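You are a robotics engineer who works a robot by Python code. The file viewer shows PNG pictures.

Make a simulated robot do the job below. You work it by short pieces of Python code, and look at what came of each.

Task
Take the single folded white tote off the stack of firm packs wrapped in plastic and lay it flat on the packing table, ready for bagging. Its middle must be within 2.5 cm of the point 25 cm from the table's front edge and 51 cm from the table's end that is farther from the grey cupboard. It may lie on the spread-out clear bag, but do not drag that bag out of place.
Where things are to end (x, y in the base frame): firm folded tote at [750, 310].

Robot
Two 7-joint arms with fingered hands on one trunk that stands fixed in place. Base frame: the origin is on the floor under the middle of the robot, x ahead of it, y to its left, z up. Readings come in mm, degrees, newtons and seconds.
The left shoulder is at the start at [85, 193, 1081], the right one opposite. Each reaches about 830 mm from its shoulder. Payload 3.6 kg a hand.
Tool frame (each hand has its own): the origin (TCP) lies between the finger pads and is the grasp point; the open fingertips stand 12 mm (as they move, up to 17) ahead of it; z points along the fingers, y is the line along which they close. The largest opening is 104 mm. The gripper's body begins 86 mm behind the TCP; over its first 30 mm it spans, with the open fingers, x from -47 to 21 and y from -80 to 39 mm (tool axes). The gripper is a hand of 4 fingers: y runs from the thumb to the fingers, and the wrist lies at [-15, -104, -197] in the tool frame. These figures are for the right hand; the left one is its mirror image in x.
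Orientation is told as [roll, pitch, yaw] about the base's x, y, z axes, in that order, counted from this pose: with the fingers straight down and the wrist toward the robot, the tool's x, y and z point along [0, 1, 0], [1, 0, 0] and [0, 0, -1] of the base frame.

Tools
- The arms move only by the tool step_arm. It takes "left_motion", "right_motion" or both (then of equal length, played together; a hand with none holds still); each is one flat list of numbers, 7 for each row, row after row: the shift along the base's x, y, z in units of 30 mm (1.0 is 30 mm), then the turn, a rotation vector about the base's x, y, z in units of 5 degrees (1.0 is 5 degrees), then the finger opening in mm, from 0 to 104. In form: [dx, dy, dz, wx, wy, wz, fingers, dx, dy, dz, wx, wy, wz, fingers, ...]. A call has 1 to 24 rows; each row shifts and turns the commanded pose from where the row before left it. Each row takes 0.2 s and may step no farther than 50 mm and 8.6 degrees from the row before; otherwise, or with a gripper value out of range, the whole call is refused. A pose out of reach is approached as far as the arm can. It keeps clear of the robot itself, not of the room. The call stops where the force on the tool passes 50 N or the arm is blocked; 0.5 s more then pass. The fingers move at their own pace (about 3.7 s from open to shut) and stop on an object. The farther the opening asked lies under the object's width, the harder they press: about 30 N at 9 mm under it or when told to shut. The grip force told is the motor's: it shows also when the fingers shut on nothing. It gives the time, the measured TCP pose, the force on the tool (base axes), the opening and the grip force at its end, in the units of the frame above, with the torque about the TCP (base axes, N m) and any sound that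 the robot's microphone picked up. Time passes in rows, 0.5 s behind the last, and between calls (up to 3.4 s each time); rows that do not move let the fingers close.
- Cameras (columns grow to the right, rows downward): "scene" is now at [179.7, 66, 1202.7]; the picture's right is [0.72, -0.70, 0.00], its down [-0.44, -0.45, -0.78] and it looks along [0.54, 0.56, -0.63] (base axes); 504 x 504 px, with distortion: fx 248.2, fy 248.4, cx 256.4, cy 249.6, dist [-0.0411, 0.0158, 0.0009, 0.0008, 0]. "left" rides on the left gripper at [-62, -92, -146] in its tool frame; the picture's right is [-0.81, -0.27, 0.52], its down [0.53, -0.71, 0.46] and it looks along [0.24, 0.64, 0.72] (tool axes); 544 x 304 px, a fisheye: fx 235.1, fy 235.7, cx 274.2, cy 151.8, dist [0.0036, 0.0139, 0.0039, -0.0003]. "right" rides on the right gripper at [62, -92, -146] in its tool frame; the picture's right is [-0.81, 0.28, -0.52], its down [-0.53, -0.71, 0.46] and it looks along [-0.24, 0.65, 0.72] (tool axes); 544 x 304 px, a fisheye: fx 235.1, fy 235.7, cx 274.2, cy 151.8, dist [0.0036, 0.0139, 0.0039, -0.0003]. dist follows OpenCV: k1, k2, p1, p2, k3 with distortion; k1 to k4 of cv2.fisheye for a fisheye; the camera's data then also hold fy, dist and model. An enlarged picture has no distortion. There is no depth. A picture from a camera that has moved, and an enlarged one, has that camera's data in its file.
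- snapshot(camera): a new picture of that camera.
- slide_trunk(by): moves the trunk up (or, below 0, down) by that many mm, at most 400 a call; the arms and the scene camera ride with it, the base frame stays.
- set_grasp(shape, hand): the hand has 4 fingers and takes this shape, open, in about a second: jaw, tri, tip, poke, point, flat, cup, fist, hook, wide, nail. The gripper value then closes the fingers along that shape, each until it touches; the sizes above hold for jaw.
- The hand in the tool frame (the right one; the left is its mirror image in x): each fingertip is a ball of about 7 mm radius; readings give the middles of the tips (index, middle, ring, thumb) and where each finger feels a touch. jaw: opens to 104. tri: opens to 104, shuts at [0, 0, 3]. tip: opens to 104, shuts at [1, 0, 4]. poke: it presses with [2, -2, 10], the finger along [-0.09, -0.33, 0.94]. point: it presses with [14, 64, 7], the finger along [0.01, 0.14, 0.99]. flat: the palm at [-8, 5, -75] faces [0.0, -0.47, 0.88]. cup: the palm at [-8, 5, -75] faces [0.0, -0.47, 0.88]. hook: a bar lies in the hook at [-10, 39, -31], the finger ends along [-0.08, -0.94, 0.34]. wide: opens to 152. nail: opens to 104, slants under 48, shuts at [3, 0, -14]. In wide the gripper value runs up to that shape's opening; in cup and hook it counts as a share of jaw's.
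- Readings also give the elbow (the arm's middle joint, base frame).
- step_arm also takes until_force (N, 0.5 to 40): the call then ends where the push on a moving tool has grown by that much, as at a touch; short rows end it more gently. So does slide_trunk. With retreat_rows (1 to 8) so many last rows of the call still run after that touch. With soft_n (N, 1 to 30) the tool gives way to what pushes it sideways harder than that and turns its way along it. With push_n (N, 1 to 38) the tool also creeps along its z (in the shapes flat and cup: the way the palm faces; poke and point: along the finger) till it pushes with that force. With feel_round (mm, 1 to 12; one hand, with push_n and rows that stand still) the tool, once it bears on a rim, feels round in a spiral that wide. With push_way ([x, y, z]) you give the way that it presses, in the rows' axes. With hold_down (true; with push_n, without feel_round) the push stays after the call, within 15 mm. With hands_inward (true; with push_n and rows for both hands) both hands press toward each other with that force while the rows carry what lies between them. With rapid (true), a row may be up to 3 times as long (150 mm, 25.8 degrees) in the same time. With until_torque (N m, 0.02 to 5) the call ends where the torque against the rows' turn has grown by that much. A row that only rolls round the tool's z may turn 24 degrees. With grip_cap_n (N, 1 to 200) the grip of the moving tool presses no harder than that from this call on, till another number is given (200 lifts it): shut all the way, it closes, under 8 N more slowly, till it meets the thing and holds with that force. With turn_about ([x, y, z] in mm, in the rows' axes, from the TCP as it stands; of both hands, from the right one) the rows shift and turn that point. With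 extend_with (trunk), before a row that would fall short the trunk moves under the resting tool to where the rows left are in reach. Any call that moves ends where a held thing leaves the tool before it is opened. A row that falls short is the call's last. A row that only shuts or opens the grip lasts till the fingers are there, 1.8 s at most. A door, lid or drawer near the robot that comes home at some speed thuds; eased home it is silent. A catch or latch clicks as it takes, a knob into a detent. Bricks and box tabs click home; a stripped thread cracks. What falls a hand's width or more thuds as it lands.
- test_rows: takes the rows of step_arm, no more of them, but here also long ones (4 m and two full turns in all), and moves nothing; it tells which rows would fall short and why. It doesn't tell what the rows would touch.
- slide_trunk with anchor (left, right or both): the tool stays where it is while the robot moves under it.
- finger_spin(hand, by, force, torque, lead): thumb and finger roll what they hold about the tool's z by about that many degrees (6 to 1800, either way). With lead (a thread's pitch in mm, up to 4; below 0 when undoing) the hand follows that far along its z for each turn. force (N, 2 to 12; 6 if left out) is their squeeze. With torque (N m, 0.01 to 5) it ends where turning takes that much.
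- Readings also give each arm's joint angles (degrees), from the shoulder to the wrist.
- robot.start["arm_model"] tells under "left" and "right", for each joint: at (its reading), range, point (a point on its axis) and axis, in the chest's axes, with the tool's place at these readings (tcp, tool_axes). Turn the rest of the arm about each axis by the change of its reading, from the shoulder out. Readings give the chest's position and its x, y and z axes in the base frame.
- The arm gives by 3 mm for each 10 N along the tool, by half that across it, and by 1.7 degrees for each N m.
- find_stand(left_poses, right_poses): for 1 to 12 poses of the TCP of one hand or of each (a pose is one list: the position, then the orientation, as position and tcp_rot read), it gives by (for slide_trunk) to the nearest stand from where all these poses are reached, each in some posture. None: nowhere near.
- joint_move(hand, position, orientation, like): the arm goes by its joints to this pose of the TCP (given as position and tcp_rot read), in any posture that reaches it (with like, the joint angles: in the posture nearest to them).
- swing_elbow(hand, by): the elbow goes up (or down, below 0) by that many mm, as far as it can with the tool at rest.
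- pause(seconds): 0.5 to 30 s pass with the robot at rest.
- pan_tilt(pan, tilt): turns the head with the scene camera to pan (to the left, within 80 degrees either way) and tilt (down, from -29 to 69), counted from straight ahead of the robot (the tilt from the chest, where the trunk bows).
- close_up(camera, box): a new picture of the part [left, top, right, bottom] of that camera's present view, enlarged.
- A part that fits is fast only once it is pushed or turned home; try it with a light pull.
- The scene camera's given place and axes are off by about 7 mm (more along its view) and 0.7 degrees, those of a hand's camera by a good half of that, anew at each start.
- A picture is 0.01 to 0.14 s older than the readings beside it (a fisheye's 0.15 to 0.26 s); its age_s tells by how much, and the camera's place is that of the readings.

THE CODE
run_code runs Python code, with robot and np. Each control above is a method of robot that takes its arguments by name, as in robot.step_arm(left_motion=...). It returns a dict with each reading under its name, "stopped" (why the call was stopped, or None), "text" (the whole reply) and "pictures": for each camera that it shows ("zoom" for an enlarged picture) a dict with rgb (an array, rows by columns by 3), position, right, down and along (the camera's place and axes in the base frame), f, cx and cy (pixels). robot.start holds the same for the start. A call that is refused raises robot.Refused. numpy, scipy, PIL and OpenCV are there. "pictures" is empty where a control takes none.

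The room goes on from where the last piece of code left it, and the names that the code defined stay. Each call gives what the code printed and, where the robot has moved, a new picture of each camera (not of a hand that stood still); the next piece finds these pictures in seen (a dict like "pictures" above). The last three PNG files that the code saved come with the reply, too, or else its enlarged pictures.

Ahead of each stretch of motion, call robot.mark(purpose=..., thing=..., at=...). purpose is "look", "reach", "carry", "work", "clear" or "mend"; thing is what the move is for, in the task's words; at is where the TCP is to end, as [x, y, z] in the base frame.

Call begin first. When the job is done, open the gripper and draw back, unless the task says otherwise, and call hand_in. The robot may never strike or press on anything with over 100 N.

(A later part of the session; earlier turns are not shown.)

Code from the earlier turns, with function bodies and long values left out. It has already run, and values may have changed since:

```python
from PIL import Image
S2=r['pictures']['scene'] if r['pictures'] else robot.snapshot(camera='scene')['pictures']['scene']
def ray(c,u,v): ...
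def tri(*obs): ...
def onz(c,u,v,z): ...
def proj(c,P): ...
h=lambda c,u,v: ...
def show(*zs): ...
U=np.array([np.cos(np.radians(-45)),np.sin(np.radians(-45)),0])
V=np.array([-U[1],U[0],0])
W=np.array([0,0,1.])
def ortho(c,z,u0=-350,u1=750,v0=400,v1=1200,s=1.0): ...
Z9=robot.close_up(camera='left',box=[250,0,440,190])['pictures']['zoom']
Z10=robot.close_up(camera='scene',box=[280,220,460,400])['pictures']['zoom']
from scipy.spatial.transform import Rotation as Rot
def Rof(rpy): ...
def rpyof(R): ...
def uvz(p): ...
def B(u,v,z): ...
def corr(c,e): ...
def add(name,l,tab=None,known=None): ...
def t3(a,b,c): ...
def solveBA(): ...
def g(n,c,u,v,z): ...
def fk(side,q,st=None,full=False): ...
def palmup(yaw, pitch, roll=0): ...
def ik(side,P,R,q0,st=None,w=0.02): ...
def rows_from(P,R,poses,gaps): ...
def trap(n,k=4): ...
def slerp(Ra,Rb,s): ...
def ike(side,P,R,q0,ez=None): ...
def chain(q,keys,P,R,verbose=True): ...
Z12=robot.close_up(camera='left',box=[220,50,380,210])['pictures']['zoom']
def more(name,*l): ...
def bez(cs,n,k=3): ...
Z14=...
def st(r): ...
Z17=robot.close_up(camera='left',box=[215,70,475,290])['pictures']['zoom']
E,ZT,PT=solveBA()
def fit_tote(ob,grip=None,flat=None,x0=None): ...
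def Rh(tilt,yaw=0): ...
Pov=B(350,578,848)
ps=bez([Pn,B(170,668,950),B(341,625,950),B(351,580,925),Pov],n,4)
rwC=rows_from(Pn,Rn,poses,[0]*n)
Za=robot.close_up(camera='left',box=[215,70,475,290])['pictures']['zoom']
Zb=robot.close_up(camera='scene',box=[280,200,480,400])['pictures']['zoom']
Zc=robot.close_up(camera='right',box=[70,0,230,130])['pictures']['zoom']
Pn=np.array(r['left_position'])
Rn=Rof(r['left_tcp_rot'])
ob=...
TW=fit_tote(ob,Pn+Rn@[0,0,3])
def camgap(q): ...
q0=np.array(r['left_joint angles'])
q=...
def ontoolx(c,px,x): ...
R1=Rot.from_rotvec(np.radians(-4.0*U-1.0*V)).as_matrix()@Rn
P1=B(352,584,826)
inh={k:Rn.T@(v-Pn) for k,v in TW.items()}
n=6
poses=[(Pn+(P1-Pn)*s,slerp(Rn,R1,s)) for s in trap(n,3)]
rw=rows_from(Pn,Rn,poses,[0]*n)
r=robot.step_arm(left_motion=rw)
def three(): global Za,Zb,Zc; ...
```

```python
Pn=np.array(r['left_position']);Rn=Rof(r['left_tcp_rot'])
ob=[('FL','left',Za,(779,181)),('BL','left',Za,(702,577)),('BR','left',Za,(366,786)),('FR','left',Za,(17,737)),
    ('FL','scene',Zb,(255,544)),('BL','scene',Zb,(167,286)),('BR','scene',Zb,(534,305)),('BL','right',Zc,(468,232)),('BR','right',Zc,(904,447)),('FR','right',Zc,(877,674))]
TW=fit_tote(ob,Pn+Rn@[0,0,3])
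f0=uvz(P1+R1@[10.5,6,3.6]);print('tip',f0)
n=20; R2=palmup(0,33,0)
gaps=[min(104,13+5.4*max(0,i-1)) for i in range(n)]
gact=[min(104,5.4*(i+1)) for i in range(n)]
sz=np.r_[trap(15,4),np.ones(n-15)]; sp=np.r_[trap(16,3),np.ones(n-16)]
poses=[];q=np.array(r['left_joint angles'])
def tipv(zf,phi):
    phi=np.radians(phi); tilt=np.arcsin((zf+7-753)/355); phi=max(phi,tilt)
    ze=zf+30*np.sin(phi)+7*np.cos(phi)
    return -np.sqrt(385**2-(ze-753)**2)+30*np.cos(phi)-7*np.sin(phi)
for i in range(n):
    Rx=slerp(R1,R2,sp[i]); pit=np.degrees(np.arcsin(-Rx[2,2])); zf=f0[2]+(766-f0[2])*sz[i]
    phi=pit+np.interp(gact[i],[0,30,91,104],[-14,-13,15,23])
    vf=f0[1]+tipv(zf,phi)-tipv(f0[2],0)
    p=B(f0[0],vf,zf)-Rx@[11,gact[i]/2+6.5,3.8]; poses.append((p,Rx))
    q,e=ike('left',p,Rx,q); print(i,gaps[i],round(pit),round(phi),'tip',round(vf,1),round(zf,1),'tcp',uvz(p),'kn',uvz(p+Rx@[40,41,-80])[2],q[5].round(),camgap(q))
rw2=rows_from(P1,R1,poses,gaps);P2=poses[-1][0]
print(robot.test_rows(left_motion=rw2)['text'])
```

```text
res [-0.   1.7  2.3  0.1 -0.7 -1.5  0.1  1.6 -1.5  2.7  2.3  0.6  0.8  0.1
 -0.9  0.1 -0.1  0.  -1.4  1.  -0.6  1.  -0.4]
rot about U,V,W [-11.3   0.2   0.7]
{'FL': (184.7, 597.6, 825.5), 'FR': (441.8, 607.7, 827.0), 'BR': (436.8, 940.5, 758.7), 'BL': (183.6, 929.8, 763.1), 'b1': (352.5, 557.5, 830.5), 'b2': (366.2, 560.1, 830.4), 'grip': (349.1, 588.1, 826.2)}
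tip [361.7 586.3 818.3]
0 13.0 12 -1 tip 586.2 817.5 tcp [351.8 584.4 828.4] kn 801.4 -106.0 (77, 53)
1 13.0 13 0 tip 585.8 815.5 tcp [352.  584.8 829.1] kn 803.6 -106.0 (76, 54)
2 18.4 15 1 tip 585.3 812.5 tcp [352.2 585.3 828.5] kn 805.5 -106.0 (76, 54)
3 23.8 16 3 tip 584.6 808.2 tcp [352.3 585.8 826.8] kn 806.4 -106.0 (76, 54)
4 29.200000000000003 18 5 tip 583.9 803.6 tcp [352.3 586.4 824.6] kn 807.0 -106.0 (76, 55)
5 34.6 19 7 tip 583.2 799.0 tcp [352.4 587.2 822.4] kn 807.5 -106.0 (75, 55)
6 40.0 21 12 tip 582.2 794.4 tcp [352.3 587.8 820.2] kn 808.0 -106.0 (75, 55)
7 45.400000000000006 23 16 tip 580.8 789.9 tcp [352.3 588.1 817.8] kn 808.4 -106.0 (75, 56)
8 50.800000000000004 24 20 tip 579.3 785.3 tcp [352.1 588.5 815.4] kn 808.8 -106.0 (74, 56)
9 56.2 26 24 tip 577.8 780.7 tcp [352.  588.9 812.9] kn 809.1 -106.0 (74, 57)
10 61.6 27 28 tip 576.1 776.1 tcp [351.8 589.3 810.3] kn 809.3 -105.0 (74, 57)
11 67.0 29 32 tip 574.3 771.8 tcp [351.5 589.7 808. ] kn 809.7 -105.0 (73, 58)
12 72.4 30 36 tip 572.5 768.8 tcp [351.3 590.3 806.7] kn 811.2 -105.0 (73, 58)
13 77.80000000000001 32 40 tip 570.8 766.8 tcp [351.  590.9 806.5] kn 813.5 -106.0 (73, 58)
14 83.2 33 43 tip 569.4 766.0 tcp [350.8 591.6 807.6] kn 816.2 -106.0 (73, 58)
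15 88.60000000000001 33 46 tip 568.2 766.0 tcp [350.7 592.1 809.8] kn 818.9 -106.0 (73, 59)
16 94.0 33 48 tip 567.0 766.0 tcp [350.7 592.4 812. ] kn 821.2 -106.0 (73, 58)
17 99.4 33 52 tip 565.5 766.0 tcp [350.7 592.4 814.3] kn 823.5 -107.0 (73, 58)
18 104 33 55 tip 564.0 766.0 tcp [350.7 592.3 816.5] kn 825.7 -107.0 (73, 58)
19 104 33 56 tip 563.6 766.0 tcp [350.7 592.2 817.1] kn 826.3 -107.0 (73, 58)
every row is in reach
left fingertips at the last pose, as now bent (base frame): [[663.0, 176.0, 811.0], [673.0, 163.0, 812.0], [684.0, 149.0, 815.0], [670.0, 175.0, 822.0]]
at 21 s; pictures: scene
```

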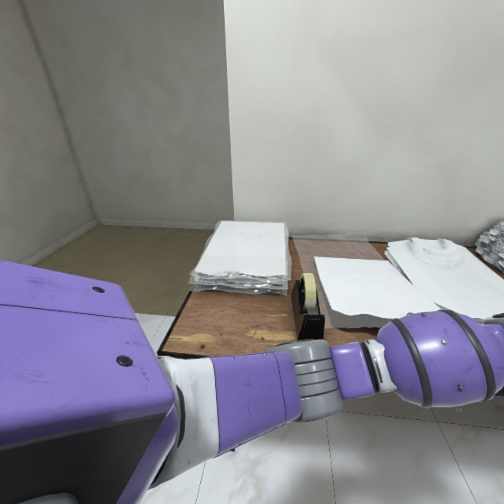

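```python
P2=B(350.7,592.2,816.0)
n=19
poses=[(P1+(P2-P1)*s,slerp(R1,R2,s)) for s in np.r_[trap(17,3),1,1]]
rw2=rows_from(P1,R1,poses,gaps[:n])
assert 'every row is in reach' in robot.test_rows(left_motion=rw2)['text']
robot.mark(purpose='carry',thing='folded white tote',at=[float(x) for x in P2])
r=robot.step_arm(left_motion=rw2); st(r)
three()
```

```text
stopped None
time: 25.6
left_position: [666.3, 170.4, 816.7]
left_tcp_rot: [0.1, 57.2, -134.8]
left_wrist_force: [0.1, -0.2, 0.1]
left_mean force: [-0.01, 0.27, -0.31]
left_torque: [0.01, 0.02, -0.01]
left_finger_gap: 98.9
left_gripper_force: 0.0
left_shape: jaw
left_fingertips: [[-7.1, 54.7, 4.4], [11.3, 59.8, 3.9], [27.5, 59.4, 0.1], [0.4, -58.4, 0.8]]
left_joint angles: [89.0, 6.5, -34.5, 67.9, 13.7, -106.4, -110.5]
left_elbow: [354.7, 211.8, 924.7]
left joints allow a turn about the tool's z of: [90.0, -120.0]
uvz [350.7 591.6 816.7]
at 26 s; pictures: scene, left, a.png, b.png, c.png
```

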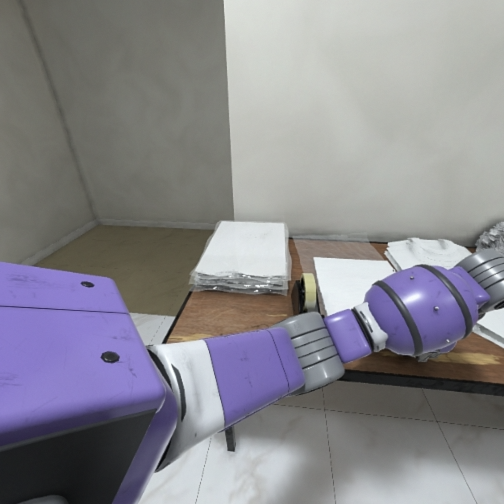

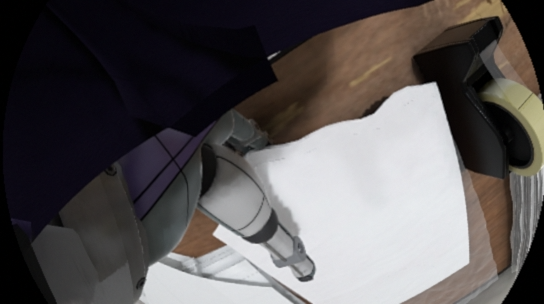

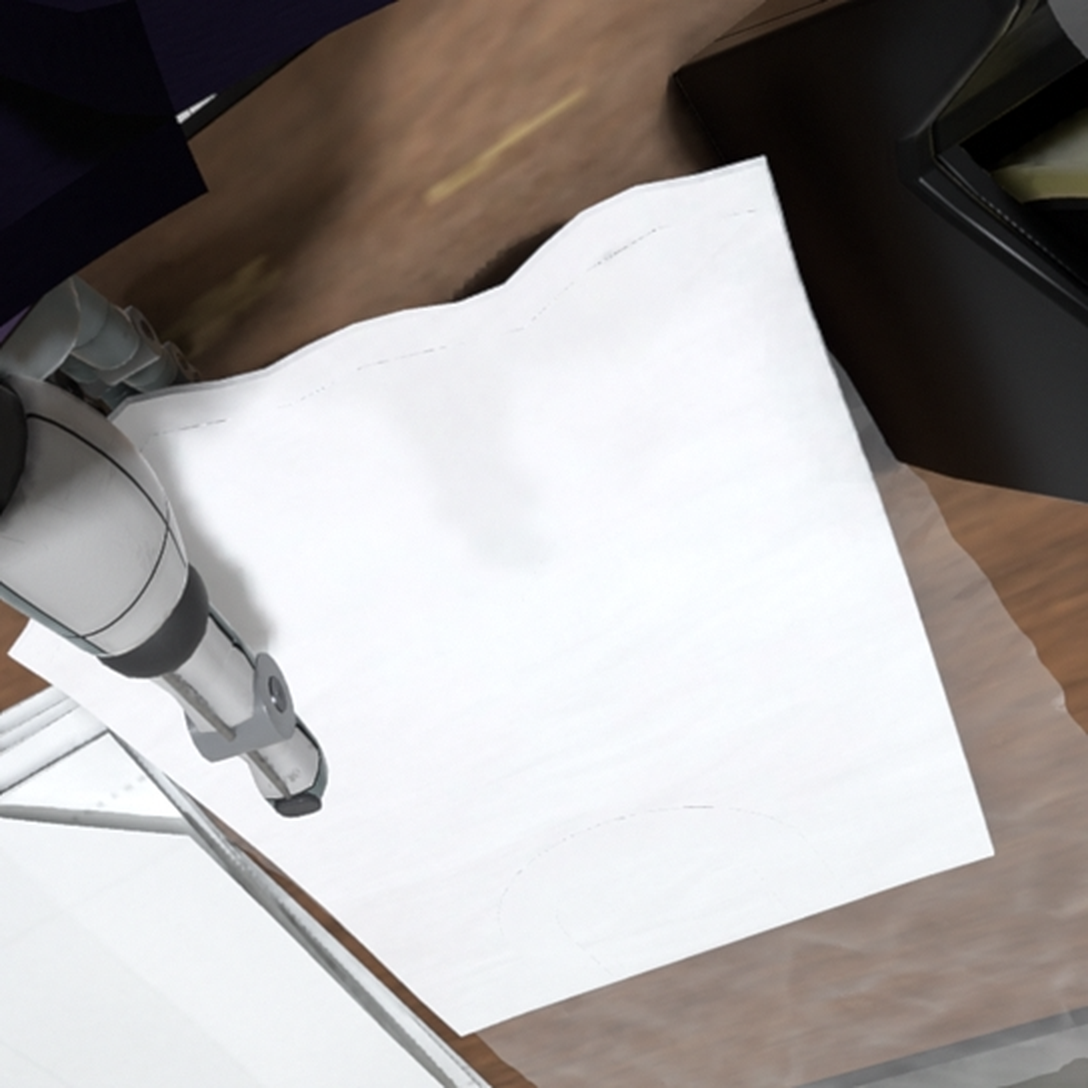

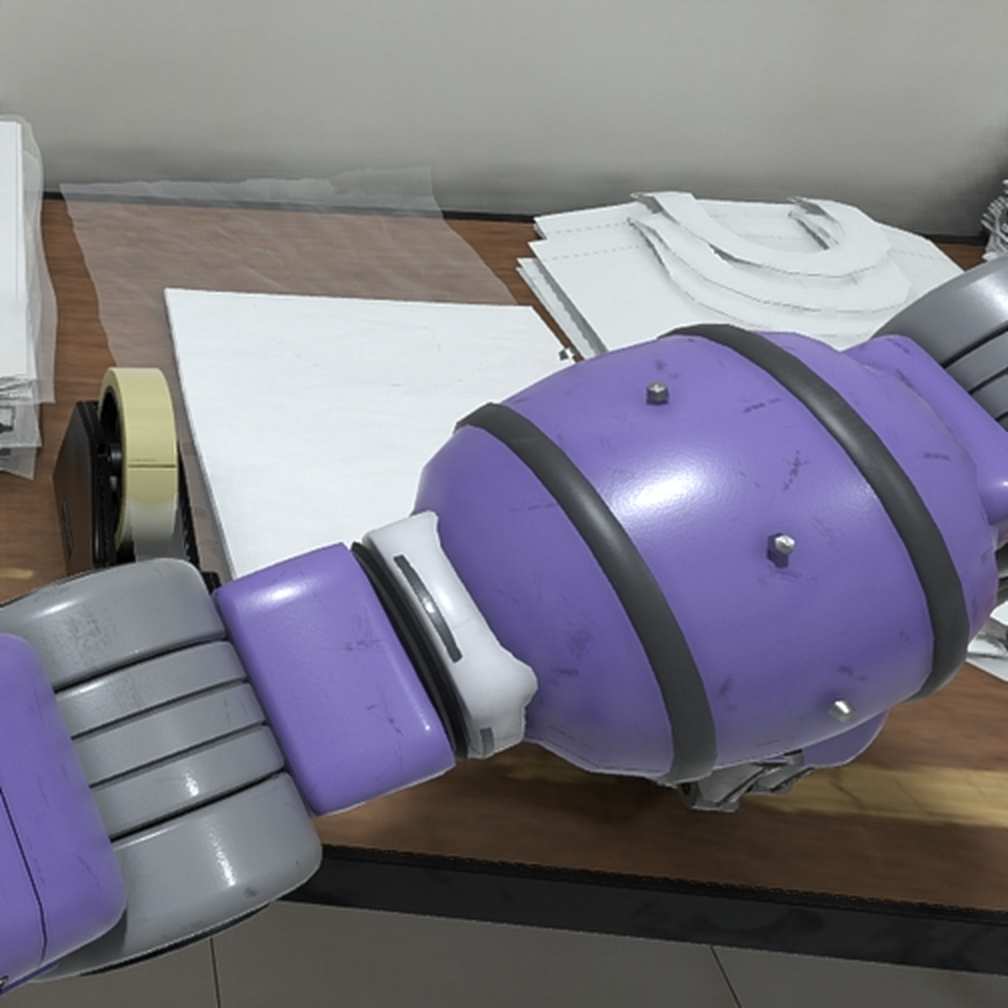

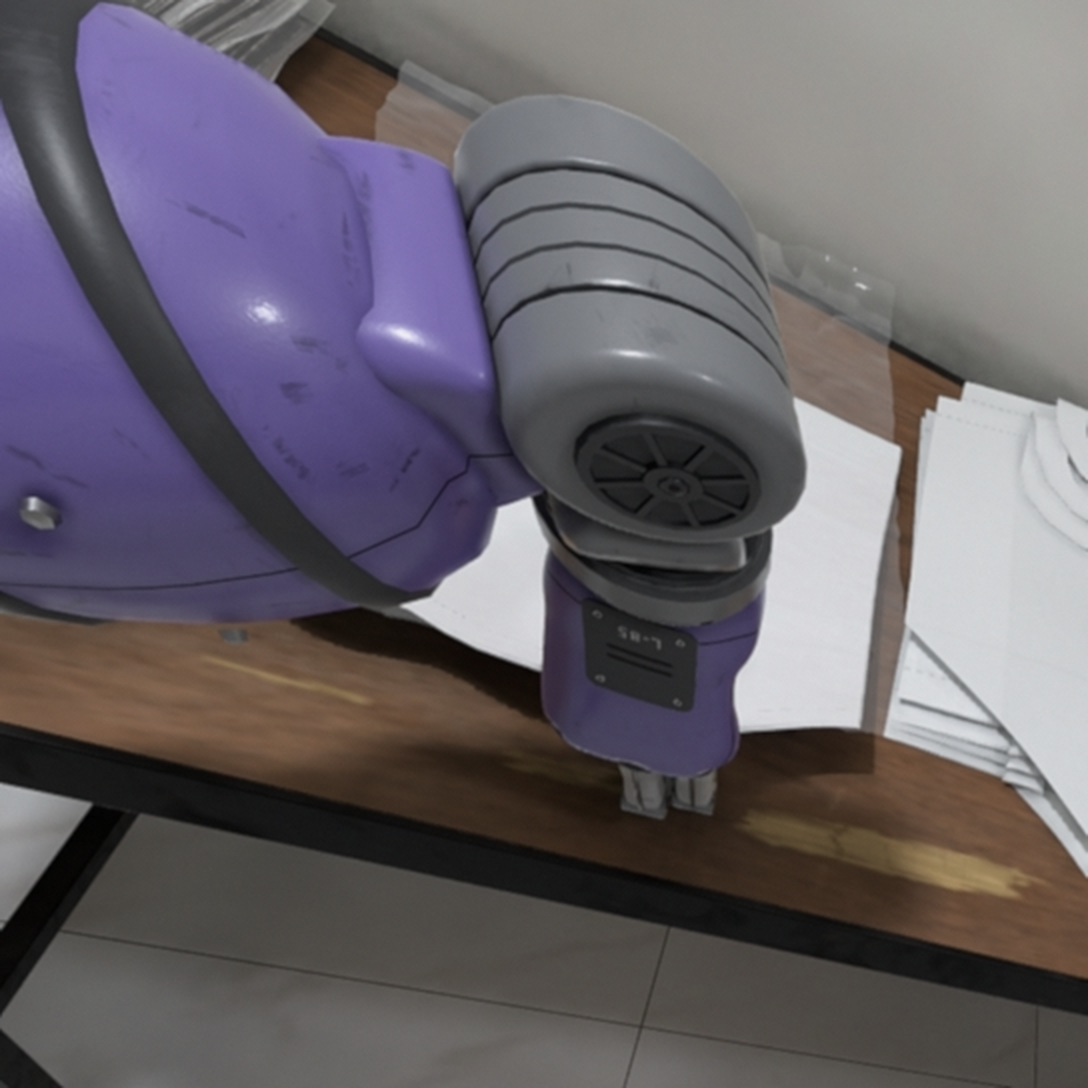

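```python
Pn=np.array(r['left_position']);Rn=Rof(r['left_tcp_rot'])
ob=[('FL','left',Za,(765,156)),('BL','left',Za,(994,854)),('BR','left',Za,(462,1036)),('FR','left',Za,(8,654)),('b1','left',Za,(131,402)),
    ('BL','scene',Zb,(165,289)),('BR','scene',Zb,(533,307)),('BR','right',Zc,(902,449)),('FR','right',Zc,(861,730))]
TW=fit_tote(ob,None,x0=B(350,580,780))
print('tips',uvz(Pn+np.array(r['left_fingertips'])@Rn.T))
print('b1,b2 in tool',(Rn.T@(TW['b1']-Pn)).round(1),(Rn.T@(TW['b2']-Pn)).round(1))
print('disp FR',g('left',Za,672,77,750))
Zd=robot.close_up(camera='left',box=[205,95,295,185])['pictures']['zoom']
Ze=robot.close_up(camera='scene',box=[395,325,465,395])['pictures']['zoom']
show(Zd,Ze)
```

```text
res [ 0.4  3.   1.3 -2.1 -0.9 -1.1  0.1 -0.7 -2.  -2.2  2.   0.1 -0.1 -1.3
 -0.2 -2.3 -0.6 -1.6]
rot about U,V,W [-5.6  0.   0.9]
{'FL': (184.1, 592.0, 791.8), 'FR': (441.2, 602.9, 794.5), 'BR': (434.9, 940.9, 759.6), 'BL': (181.7, 928.7, 762.6), 'b1': (352.1, 552.3, 792.9), 'b2': (365.8, 554.9, 793.1), 'grip': (348.5, 583.1, 791.7)}
tips [[343.7 565.7 768.3]
 [362.1 562.5 764.3]
 [378.3 559.6 766.7]
 [350.9 623.9 865.4]]
b1,b2 in tool [  1.3  41.4 -20.2] [ 15.   39.8 -18.1]
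disp FR [173.9 572.1 750. ]
at 26 s; pictures: a.png, b.png
```

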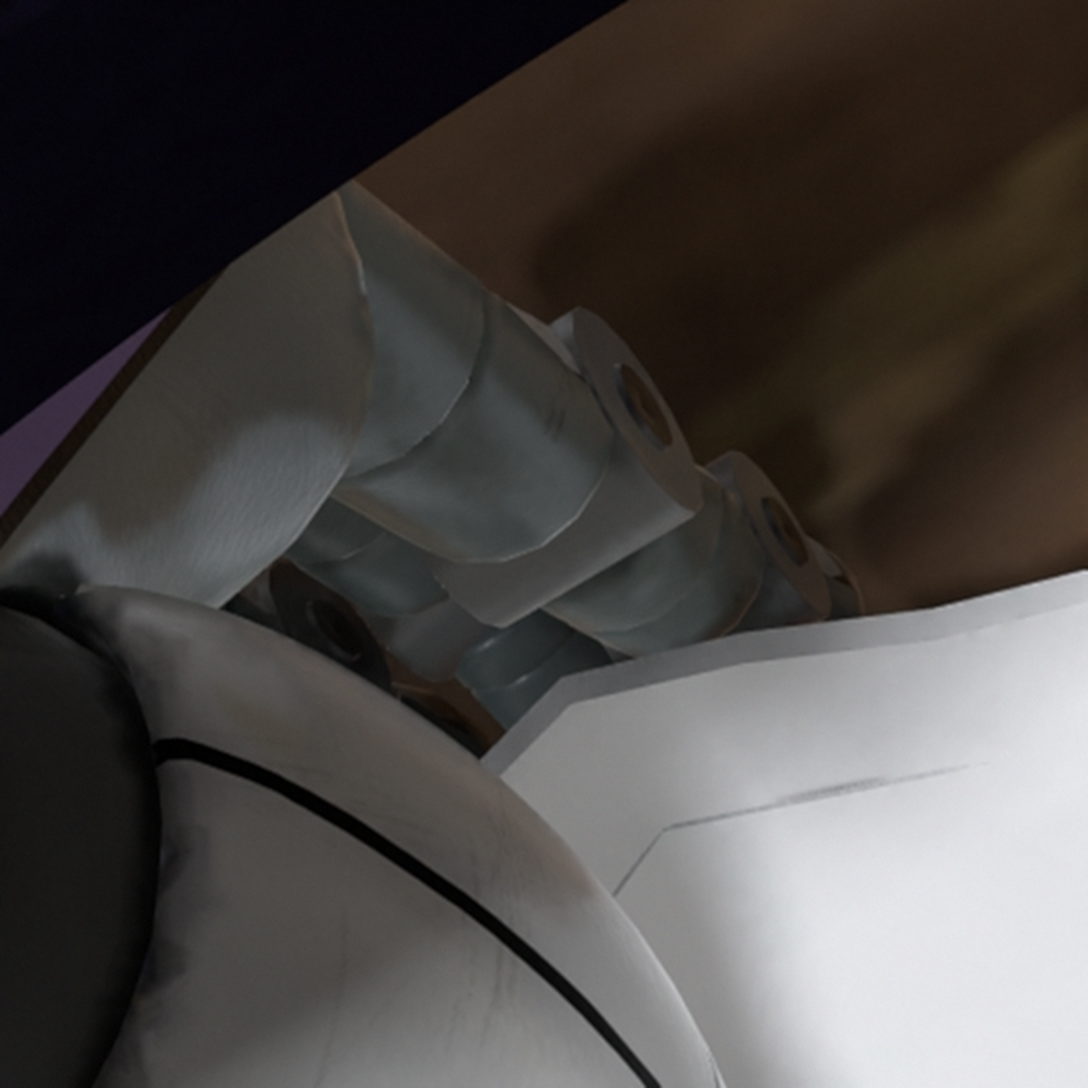

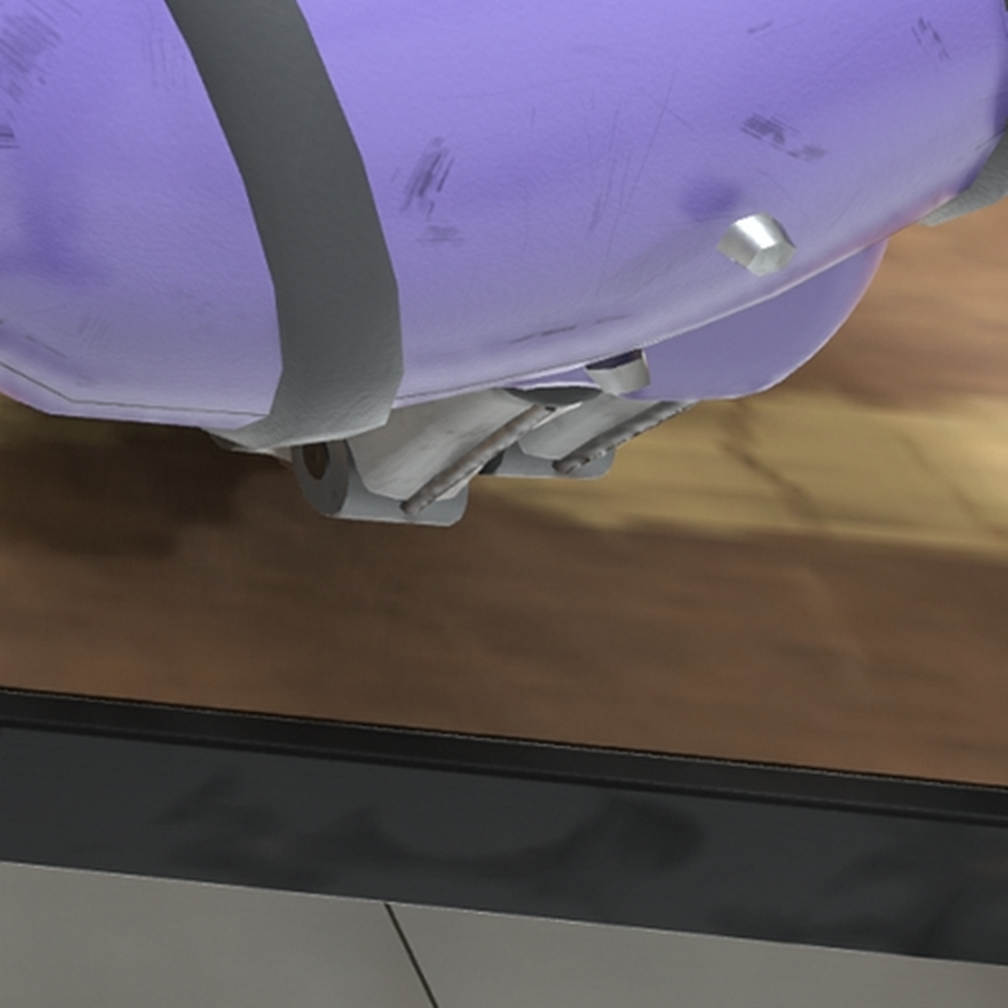

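```python
tip=np.array([11,59,4.]); F2=P2+R2@tip
R3=palmup(0,43,0); F3=F2-19*V-1.5*W
n=7
poses=[((F2+(F3-F2)*s)-slerp(R2,R3,s)@tip,slerp(R2,R3,s)) for s in trap(n,2)]
P3=poses[-1][0]
rw=rows_from(P2,R2,poses,[104]*n)
t=robot.test_rows(left_motion=rw);print(t['text'])
assert 'every row is in reach' in t['text']
robot.mark(purpose='clear',thing='folded white tote',at=[float(x) for x in P3])
r=robot.step_arm(left_motion=rw); st(r)
three()
```

```text
every row is in reach
left fingertips at the last pose, as now bent (base frame): [[630.0, 144.0, 767.0], [640.0, 130.0, 764.0], [649.0, 115.0, 766.0], [687.0, 193.0, 852.0]]
stopped None
time: 27.3
left_position: [657.3, 164.0, 810.8]
left_tcp_rot: [0.3, 47.4, -134.5]
left_wrist_force: [0.9, -0.8, 0.6]
left_torque: [-0.02, 0.0, 0.03]
left_finger_gap: 98.9
left_gripper_force: 0.2
left_shape: jaw
left_fingertips: [[-7.1, 54.7, 4.4], [11.3, 59.8, 3.9], [27.5, 59.4, 0.1], [0.4, -58.4, 0.8]]
left_joint angles: [94.7, 10.7, -41.7, 63.2, 32.7, -105.5, -106.0]
left_elbow: [366.6, 232.8, 947.2]
left joints allow a turn about the tool's z of: [80.0, -150.0]
uvz [348.8 580.7 810.8]
at 27 s; pictures: scene, left, a.png, b.png, c.png
```

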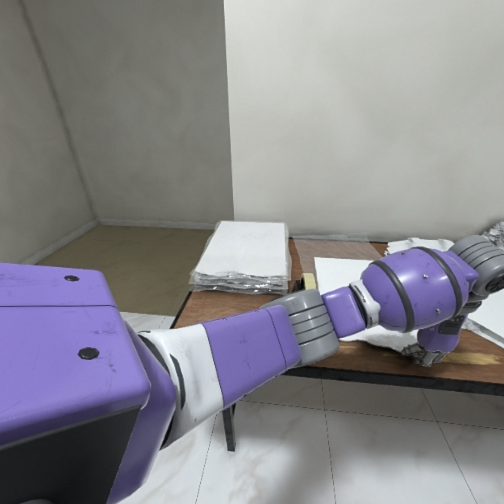

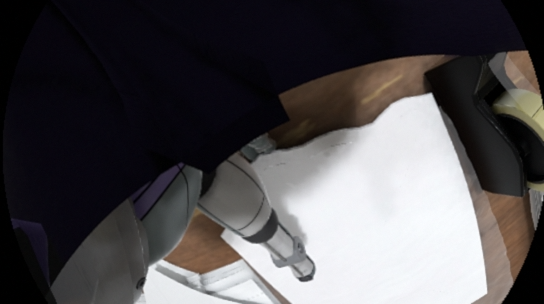

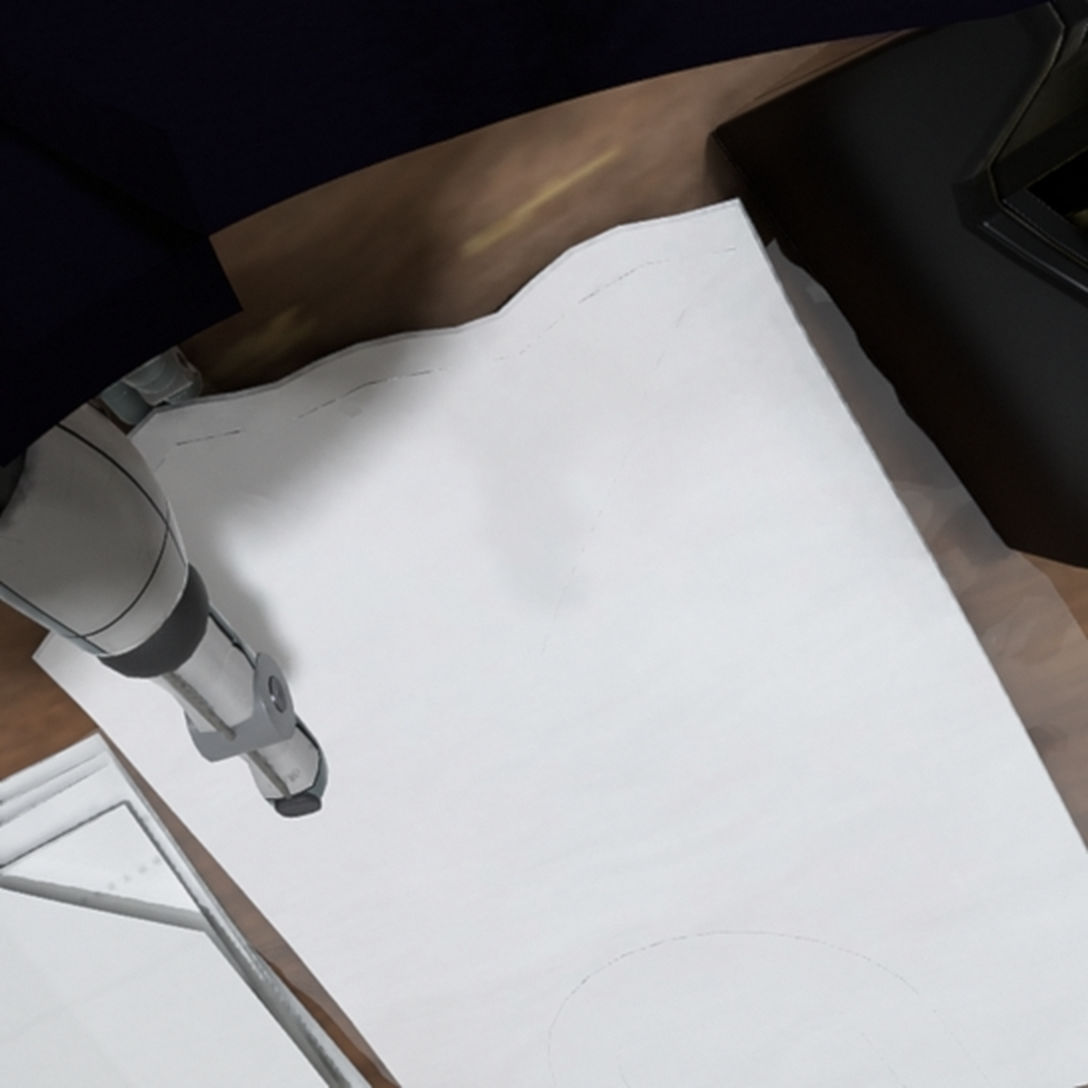

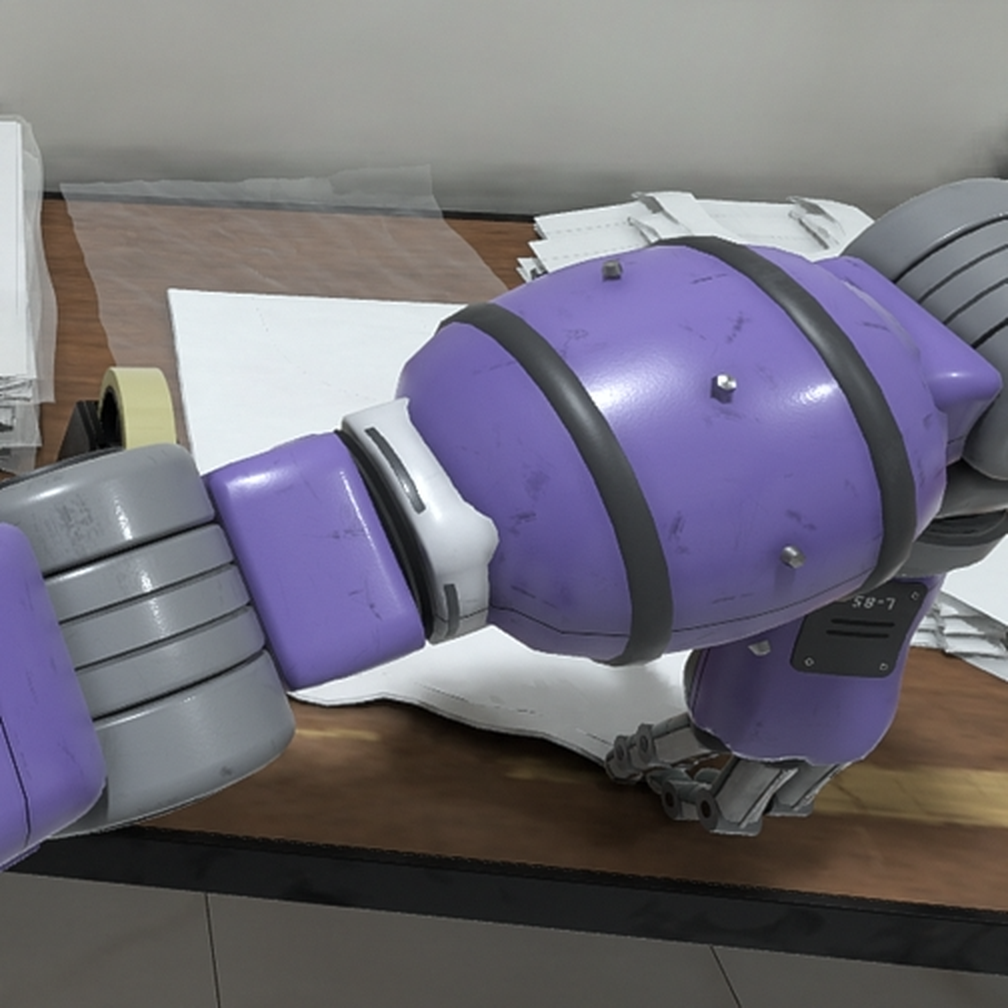

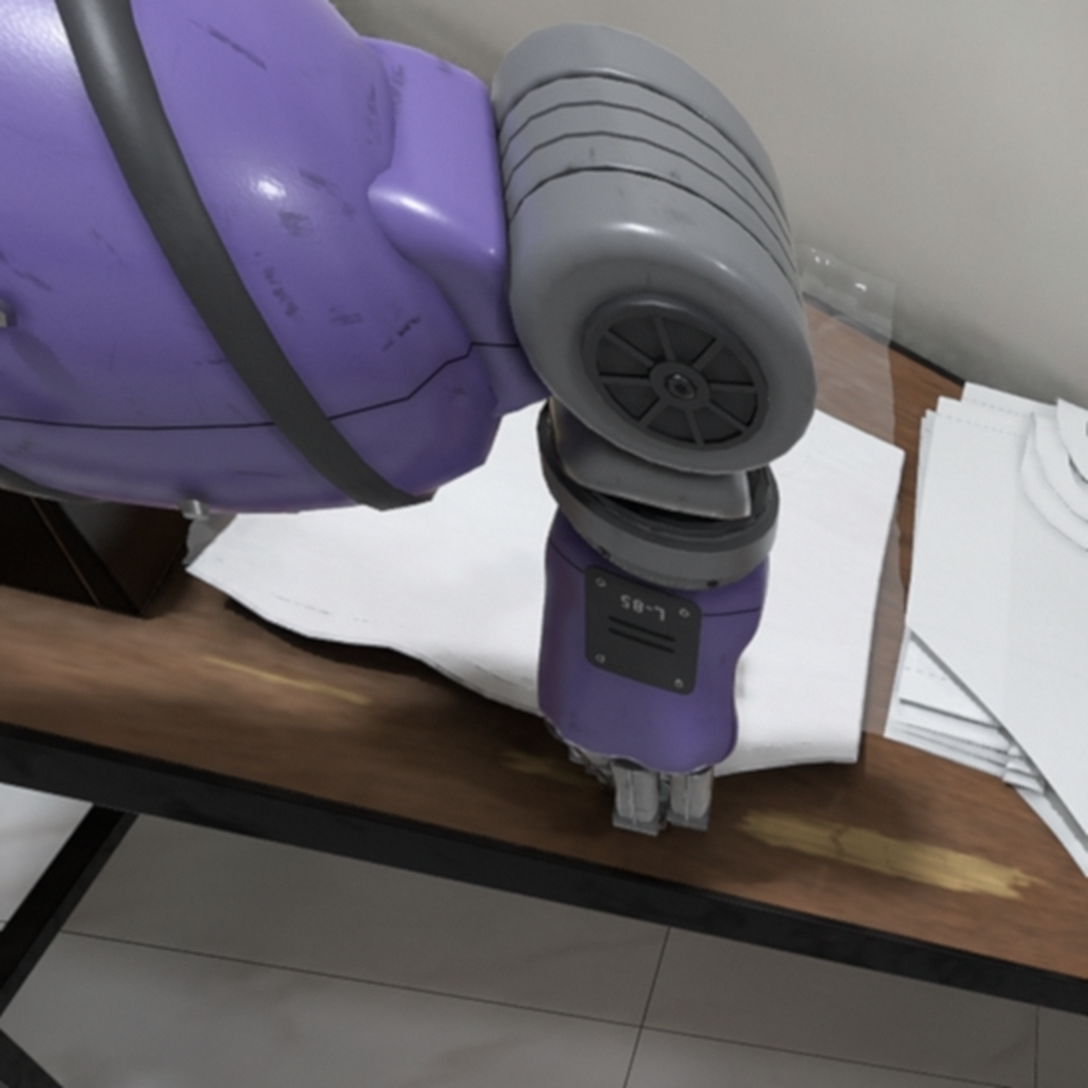

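```python
R5=palmup(-30,10,0);P5=B(335,435,850);F5=P5+R5@tip
F4=F3-22*V
Fs=[F3-d*V for d in (2.5,6,10,15,22)]
m=11
Fs+=list(bez([F4,F4-45*V+3*W,F5],m+1,2)[1:])
so=np.r_[np.zeros(5),trap(m,3)]
poses=[(f-slerp(R3,R5,s)@tip,slerp(R3,R5,s)) for f,s in zip(Fs,so)]
q=np.array(r['left_joint angles']);print(camgap(q))
for (p,Rx),f in zip(poses,Fs):
    q,e=ike('left',p,Rx,q);print(uvz(f),q.round(),camgap(q))
rw=rows_from(P3,R3,poses,[104]*len(poses))
t=robot.test_rows(left_motion=rw);print(t['text'])
```

```text
(79, 50)
[361.7 541.9 762.8] [  95.   10.  -42.   62.   33. -105. -106.] (78, 51)
[361.7 538.4 762.8] [  95.   10.  -42.   63.   33. -106. -106.] (79, 50)
[361.7 534.4 762.8] [  94.   10.  -42.   64.   33. -106. -105.] (80, 49)
[361.7 529.4 762.8] [  94.   10.  -42.   65.   33. -107. -105.] (80, 47)
[361.7 522.4 762.8] [  93.   10.  -42.   67.   33. -108. -103.] (81, 46)
[361.3 510.3 764. ] [  92.   10.  -43.   71.   32. -109. -102.] (83, 43)
[360.5 500.3 765.6] [  90.   11.  -44.   76.   31. -110. -101.] (84, 41)
[359.3 490.5 767.6] [  88.   12.  -46.   83.   30. -111. -100.] (84, 40)
[357.7 480.7 769.9] [  87.   13.  -48.   89.   27. -111. -100.] (85, 39)
[355.7 471.2 772.7] [  86.   15.  -51.   95.   25. -111. -100.] (85, 39)
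[353.5 461.8 775.7] [  84.   16.  -54.  100.   23. -111. -100.] (85, 39)
[350.9 452.5 779. ] [  84.   17.  -56.  106.   20. -111. -100.] (85, 39)
[348.2 443.5 782.6] [  83.   19.  -60.  110.   17. -111. -100.] (85, 40)
[345.2 434.5 786.4] [  83.   20.  -63.  114.   14. -111. -101.] (84, 40)
[342.5 427.1 789.8] [  82.   20.  -65.  117.   12. -111. -101.] (84, 40)
[341.4 424.  791.2] [  82.   20.  -65.  118.   11. -111. -101.] (85, 40)
every row is in reach
left fingertips at the last pose, as now bent (base frame): [[537.0, 75.0, 796.0], [541.0, 59.0, 792.0], [541.0, 41.0, 792.0], [554.0, 74.0, 909.0]]
at 27 s; pictures: scene
```

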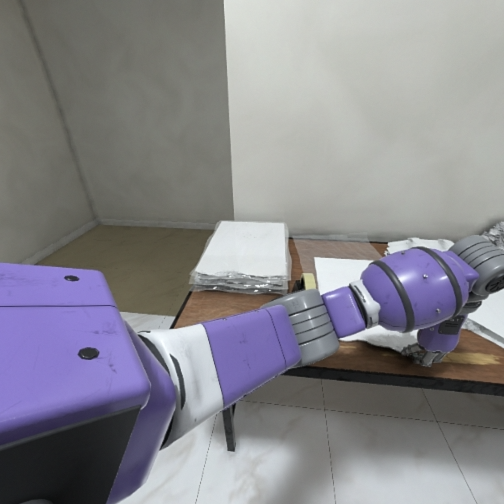

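```python
tipI=np.array([-7,55,4.]);G3=P3+R3@tipI
ftp=np.array(r['left_fingertips'])
def retreat(yaw,pit,rol,Pe,verbose=False):
    R5=palmup(yaw,pit,rol);G5=Pe+R5@tipI;G4=G3-22*V
    Gs=[G3-d*V for d in (2.5,6,10,15,22)]+list(bez([G4,G4-45*V+6*W,G5],13,2)[1:])
    so=trap(len(Gs),6)
    poses=[(f-slerp(R3,R5,s)@tipI,slerp(R3,R5,s)) for f,s in zip(Gs,so)]
    q=np.array(r['left_joint angles']);cg=[]
    for (p,Rx) in poses:
        q,e=ike('left',p,Rx,q);cg.append(camgap(q)[1])
        if verbose: T_=uvz(p+ftp@Rx.T);print('vmax',T_[:3,1].max(),'zmin',T_[:3,2].min(),'thumb',T_[3],'cam',uvz(p+Rx@[-62,-92,-146]),'elb',uvz(fk('left',q,full=True)[2][3]))
    pts=fk('left',q,full=True)[2]
    print((yaw,pit,rol),cg,q.round(),'elbow',pts[3].round(),'wrist',pts[5].round(),'px',proj(S2,[pts[3],pts[5]]).round().tolist())
    return poses
for a_ in [(-45,10,0),(-45,10,-25),(-55,5,0),(-55,5,25),(-30,20,-25)]: retreat(*a_,B(320,440,850))
_=retreat(-50,8,-10,B(320,440,850),True)
```

```text
(-45, 10, 0) [51, 50, 50, 50, 50, 50, 51, 52, 54, 56, 57, 59, 61, 62, 62, 62, 62] [  77.   31.  -61.  128.   16. -100. -113.] elbow [289. 332. 888.] wrist [361.  70. 987.] px [[214.0, 343.0], [431.0, 419.0]]
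(-45, 10, -25) [51, 50, 50, 50, 51, 51, 53, 55, 58, 61, 65, 69, 71, 73, 75, 75, 75] [  63.   35.  -43.  131.   23.  -80. -110.] elbow [232. 357. 858.] wrist [361. 129. 981.] px [[177.0, 363.0], [366.0, 374.0]]
(-55, 5, 0) [51, 51, 51, 51, 52, 53, 55, 58, 60, 63, 67, 70, 73, 75, 76, 76, 76] [  73.   38.  -60.  131.   14.  -87. -120.] elbow [262. 366. 890.] wrist [350. 103. 971.] px [[190.0, 337.0], [383.0, 406.0]]
(-55, 5, 25) [51, 51, 51, 51, 52, 53, 54, 56, 58, 60, 62, 65, 67, 69, 70, 70, 71] [  86.   33.  -78.  127.    5. -103. -125.] elbow [308. 339. 917.] wrist [342.  54. 954.] px [[221.0, 322.0], [428.0, 472.0]]
(-30, 20, -25) [51, 50, 49, 49, 49, 48, 48, 48, 49, 50, 52, 54, 55, 55, 55, 55, 54] [  68.   28.  -43.  128.   24.  -95. -100.] elbow [263. 321. 858.] wrist [ 378.  101. 1006.] px [[205.0, 368.0], [410.0, 368.0]]
vmax 545.1 zmin 762.4 thumb [351.3 619.2 851.3] cam [287.7 534.6 975.3] elb [ 95.8 422.2 949.6]
vmax 541.6 zmin 762.5 thumb [351.9 614.4 852.3] cam [285.3 529.6 974.6] elb [ 91.3 422.6 944.7]
vmax 537.7 zmin 762.8 thumb [352.7 608.5 853.8] cam [281.4 523.5 973.3] elb [ 84.7 423.4 938.1]
vmax 532.7 zmin 763.0 thumb [353.6 600.7 855.9] cam [276.1 515.7 971.4] elb [ 76.  424.4 930.2]
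vmax 525.7 zmin 763.4 thumb [354.6 590.  858.5] cam [269.2 505.6 968.7] elb [ 65.2 425.2 921.2]
vmax 515.4 zmin 765.3 thumb [355.1 575.1 863.1] cam [260.4 492.3 966.7] elb [ 52.5 425.8 911.6]
vmax 506.9 zmin 767.3 thumb [354.7 561.6 867.6] cam [250.7 481.3 964.1] elb [ 39.  427.  903.6]
vmax 498.6 zmin 769.4 thumb [353.5 548.1 872.3] cam [240.6 471.3 961.3] elb [ 25.1 428.2 896.8]
vmax 490.3 zmin 771.8 thumb [351.4 534.6 876.9] cam [230.2 462.2 958.4] elb [ 10.8 429.5 891.1]
vmax 482.3 zmin 774.3 thumb [348.5 521.2 881.6] cam [219.5 454.1 955.4] elb [ -4.1 430.8 886.5]
vmax 474.3 zmin 777.0 thumb [344.7 508.  886.2] cam [208.8 447.1 952.3] elb [-19.5 432.1 882.9]
vmax 466.6 zmin 779.8 thumb [340.4 495.2 890.6] cam [198.4 440.9 949.4] elb [-34.8 433.3 880.5]
vmax 459.0 zmin 782.7 thumb [335.7 483.6 894.7] cam [189.3 435.1 947.6] elb [-47.8 434.  879.1]
vmax 451.6 zmin 785.8 thumb [330.9 473.  898.6] cam [181.4 429.5 946.9] elb [-58.2 434.4 878.4]
vmax 444.4 zmin 789.0 thumb [326.2 463.5 902.4] cam [174.7 423.8 947.4] elb [-65.9 434.6 878. ]
vmax 438.4 zmin 791.9 thumb [322.3 456.1 905.6] cam [169.5 418.9 948.5] elb [-70.7 434.5 877.7]
vmax 436.0 zmin 793.1 thumb [320.6 453.1 906.9] cam [167.4 416.9 949. ] elb [-72.8 434.5 877.6]
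(-50, 8, -10) [51, 50, 50, 51, 51, 52, 54, 56, 58, 61, 65, 68, 70, 72, 73, 73, 73] [  70.   36.  -53.  131.   19.  -87. -115.] elbow [256. 359. 878.] wrist [358. 109. 981.] px [[189.0, 347.0], [384.0, 390.0]]
at 27 s; pictures: none, as the robot has not moved
```

```python
Pe=B(325,432,850)
poses=retreat(-53,6,-3,Pe)
rw=rows_from(P3,R3,poses,[104]*len(poses))
t=robot.test_rows(left_motion=rw);print(t['text'])
assert 'every row is in reach' in t['text']
robot.mark(purpose='clear',thing='folded white tote',at=[float(x) for x in Pe])
r=robot.step_arm(left_motion=rw); st(r)
Zb=robot.close_up(camera='scene',box=[280,200,480,400])['pictures']['zoom']
Zc=robot.close_up(camera='right',box=[70,0,230,130])['pictures']['zoom']
show(Zb,Zc)
Image.fromarray(ortho(corr(Zc,E['right']),756,50,650,450,1150,1.5)).save('c.png')
```

```text
(-53, 6, -3) [51, 50, 50, 51, 52, 52, 54, 56, 59, 62, 65, 68, 71, 72, 73, 73, 73] [  73.   36.  -59.  131.   14.  -89. -117.] elbow [266. 354. 883.] wrist [351.  93. 975.] px [[196.0, 343.0], [394.0, 412.0]]
every row is in reach
left fingertips at the last pose, as now bent (base frame): [[533.0, 79.0, 796.0], [530.0, 62.0, 792.0], [524.0, 46.0, 793.0], [541.0, 78.0, 909.0]]
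stopped None
time: 31.2
left_position: [533.9, 76.7, 852.2]
left_tcp_rot: [27.4, 83.2, -160.3]
left_wrist_force: [0.5, -0.5, 0.8]
left_torque: [-0.06, -0.01, 0.0]
left_finger_gap: 98.9
left_gripper_force: 0.0
left_shape: jaw
left_fingertips: [[-6.9, 55.5, 3.8], [11.3, 59.8, 3.9], [27.5, 59.4, 0.1], [0.4, -58.4, 0.8]]
left_joint angles: [74.8, 36.5, -60.5, 131.2, 15.1, -88.8, -115.4]
left_elbow: [270.6, 357.9, 887.4]
left joints allow a turn about the tool's z of: [50.0, -280.0]
uvz [323.3 431.8 852.2]
at 31 s; pictures: scene, left, a.png, b.png, c.png
```

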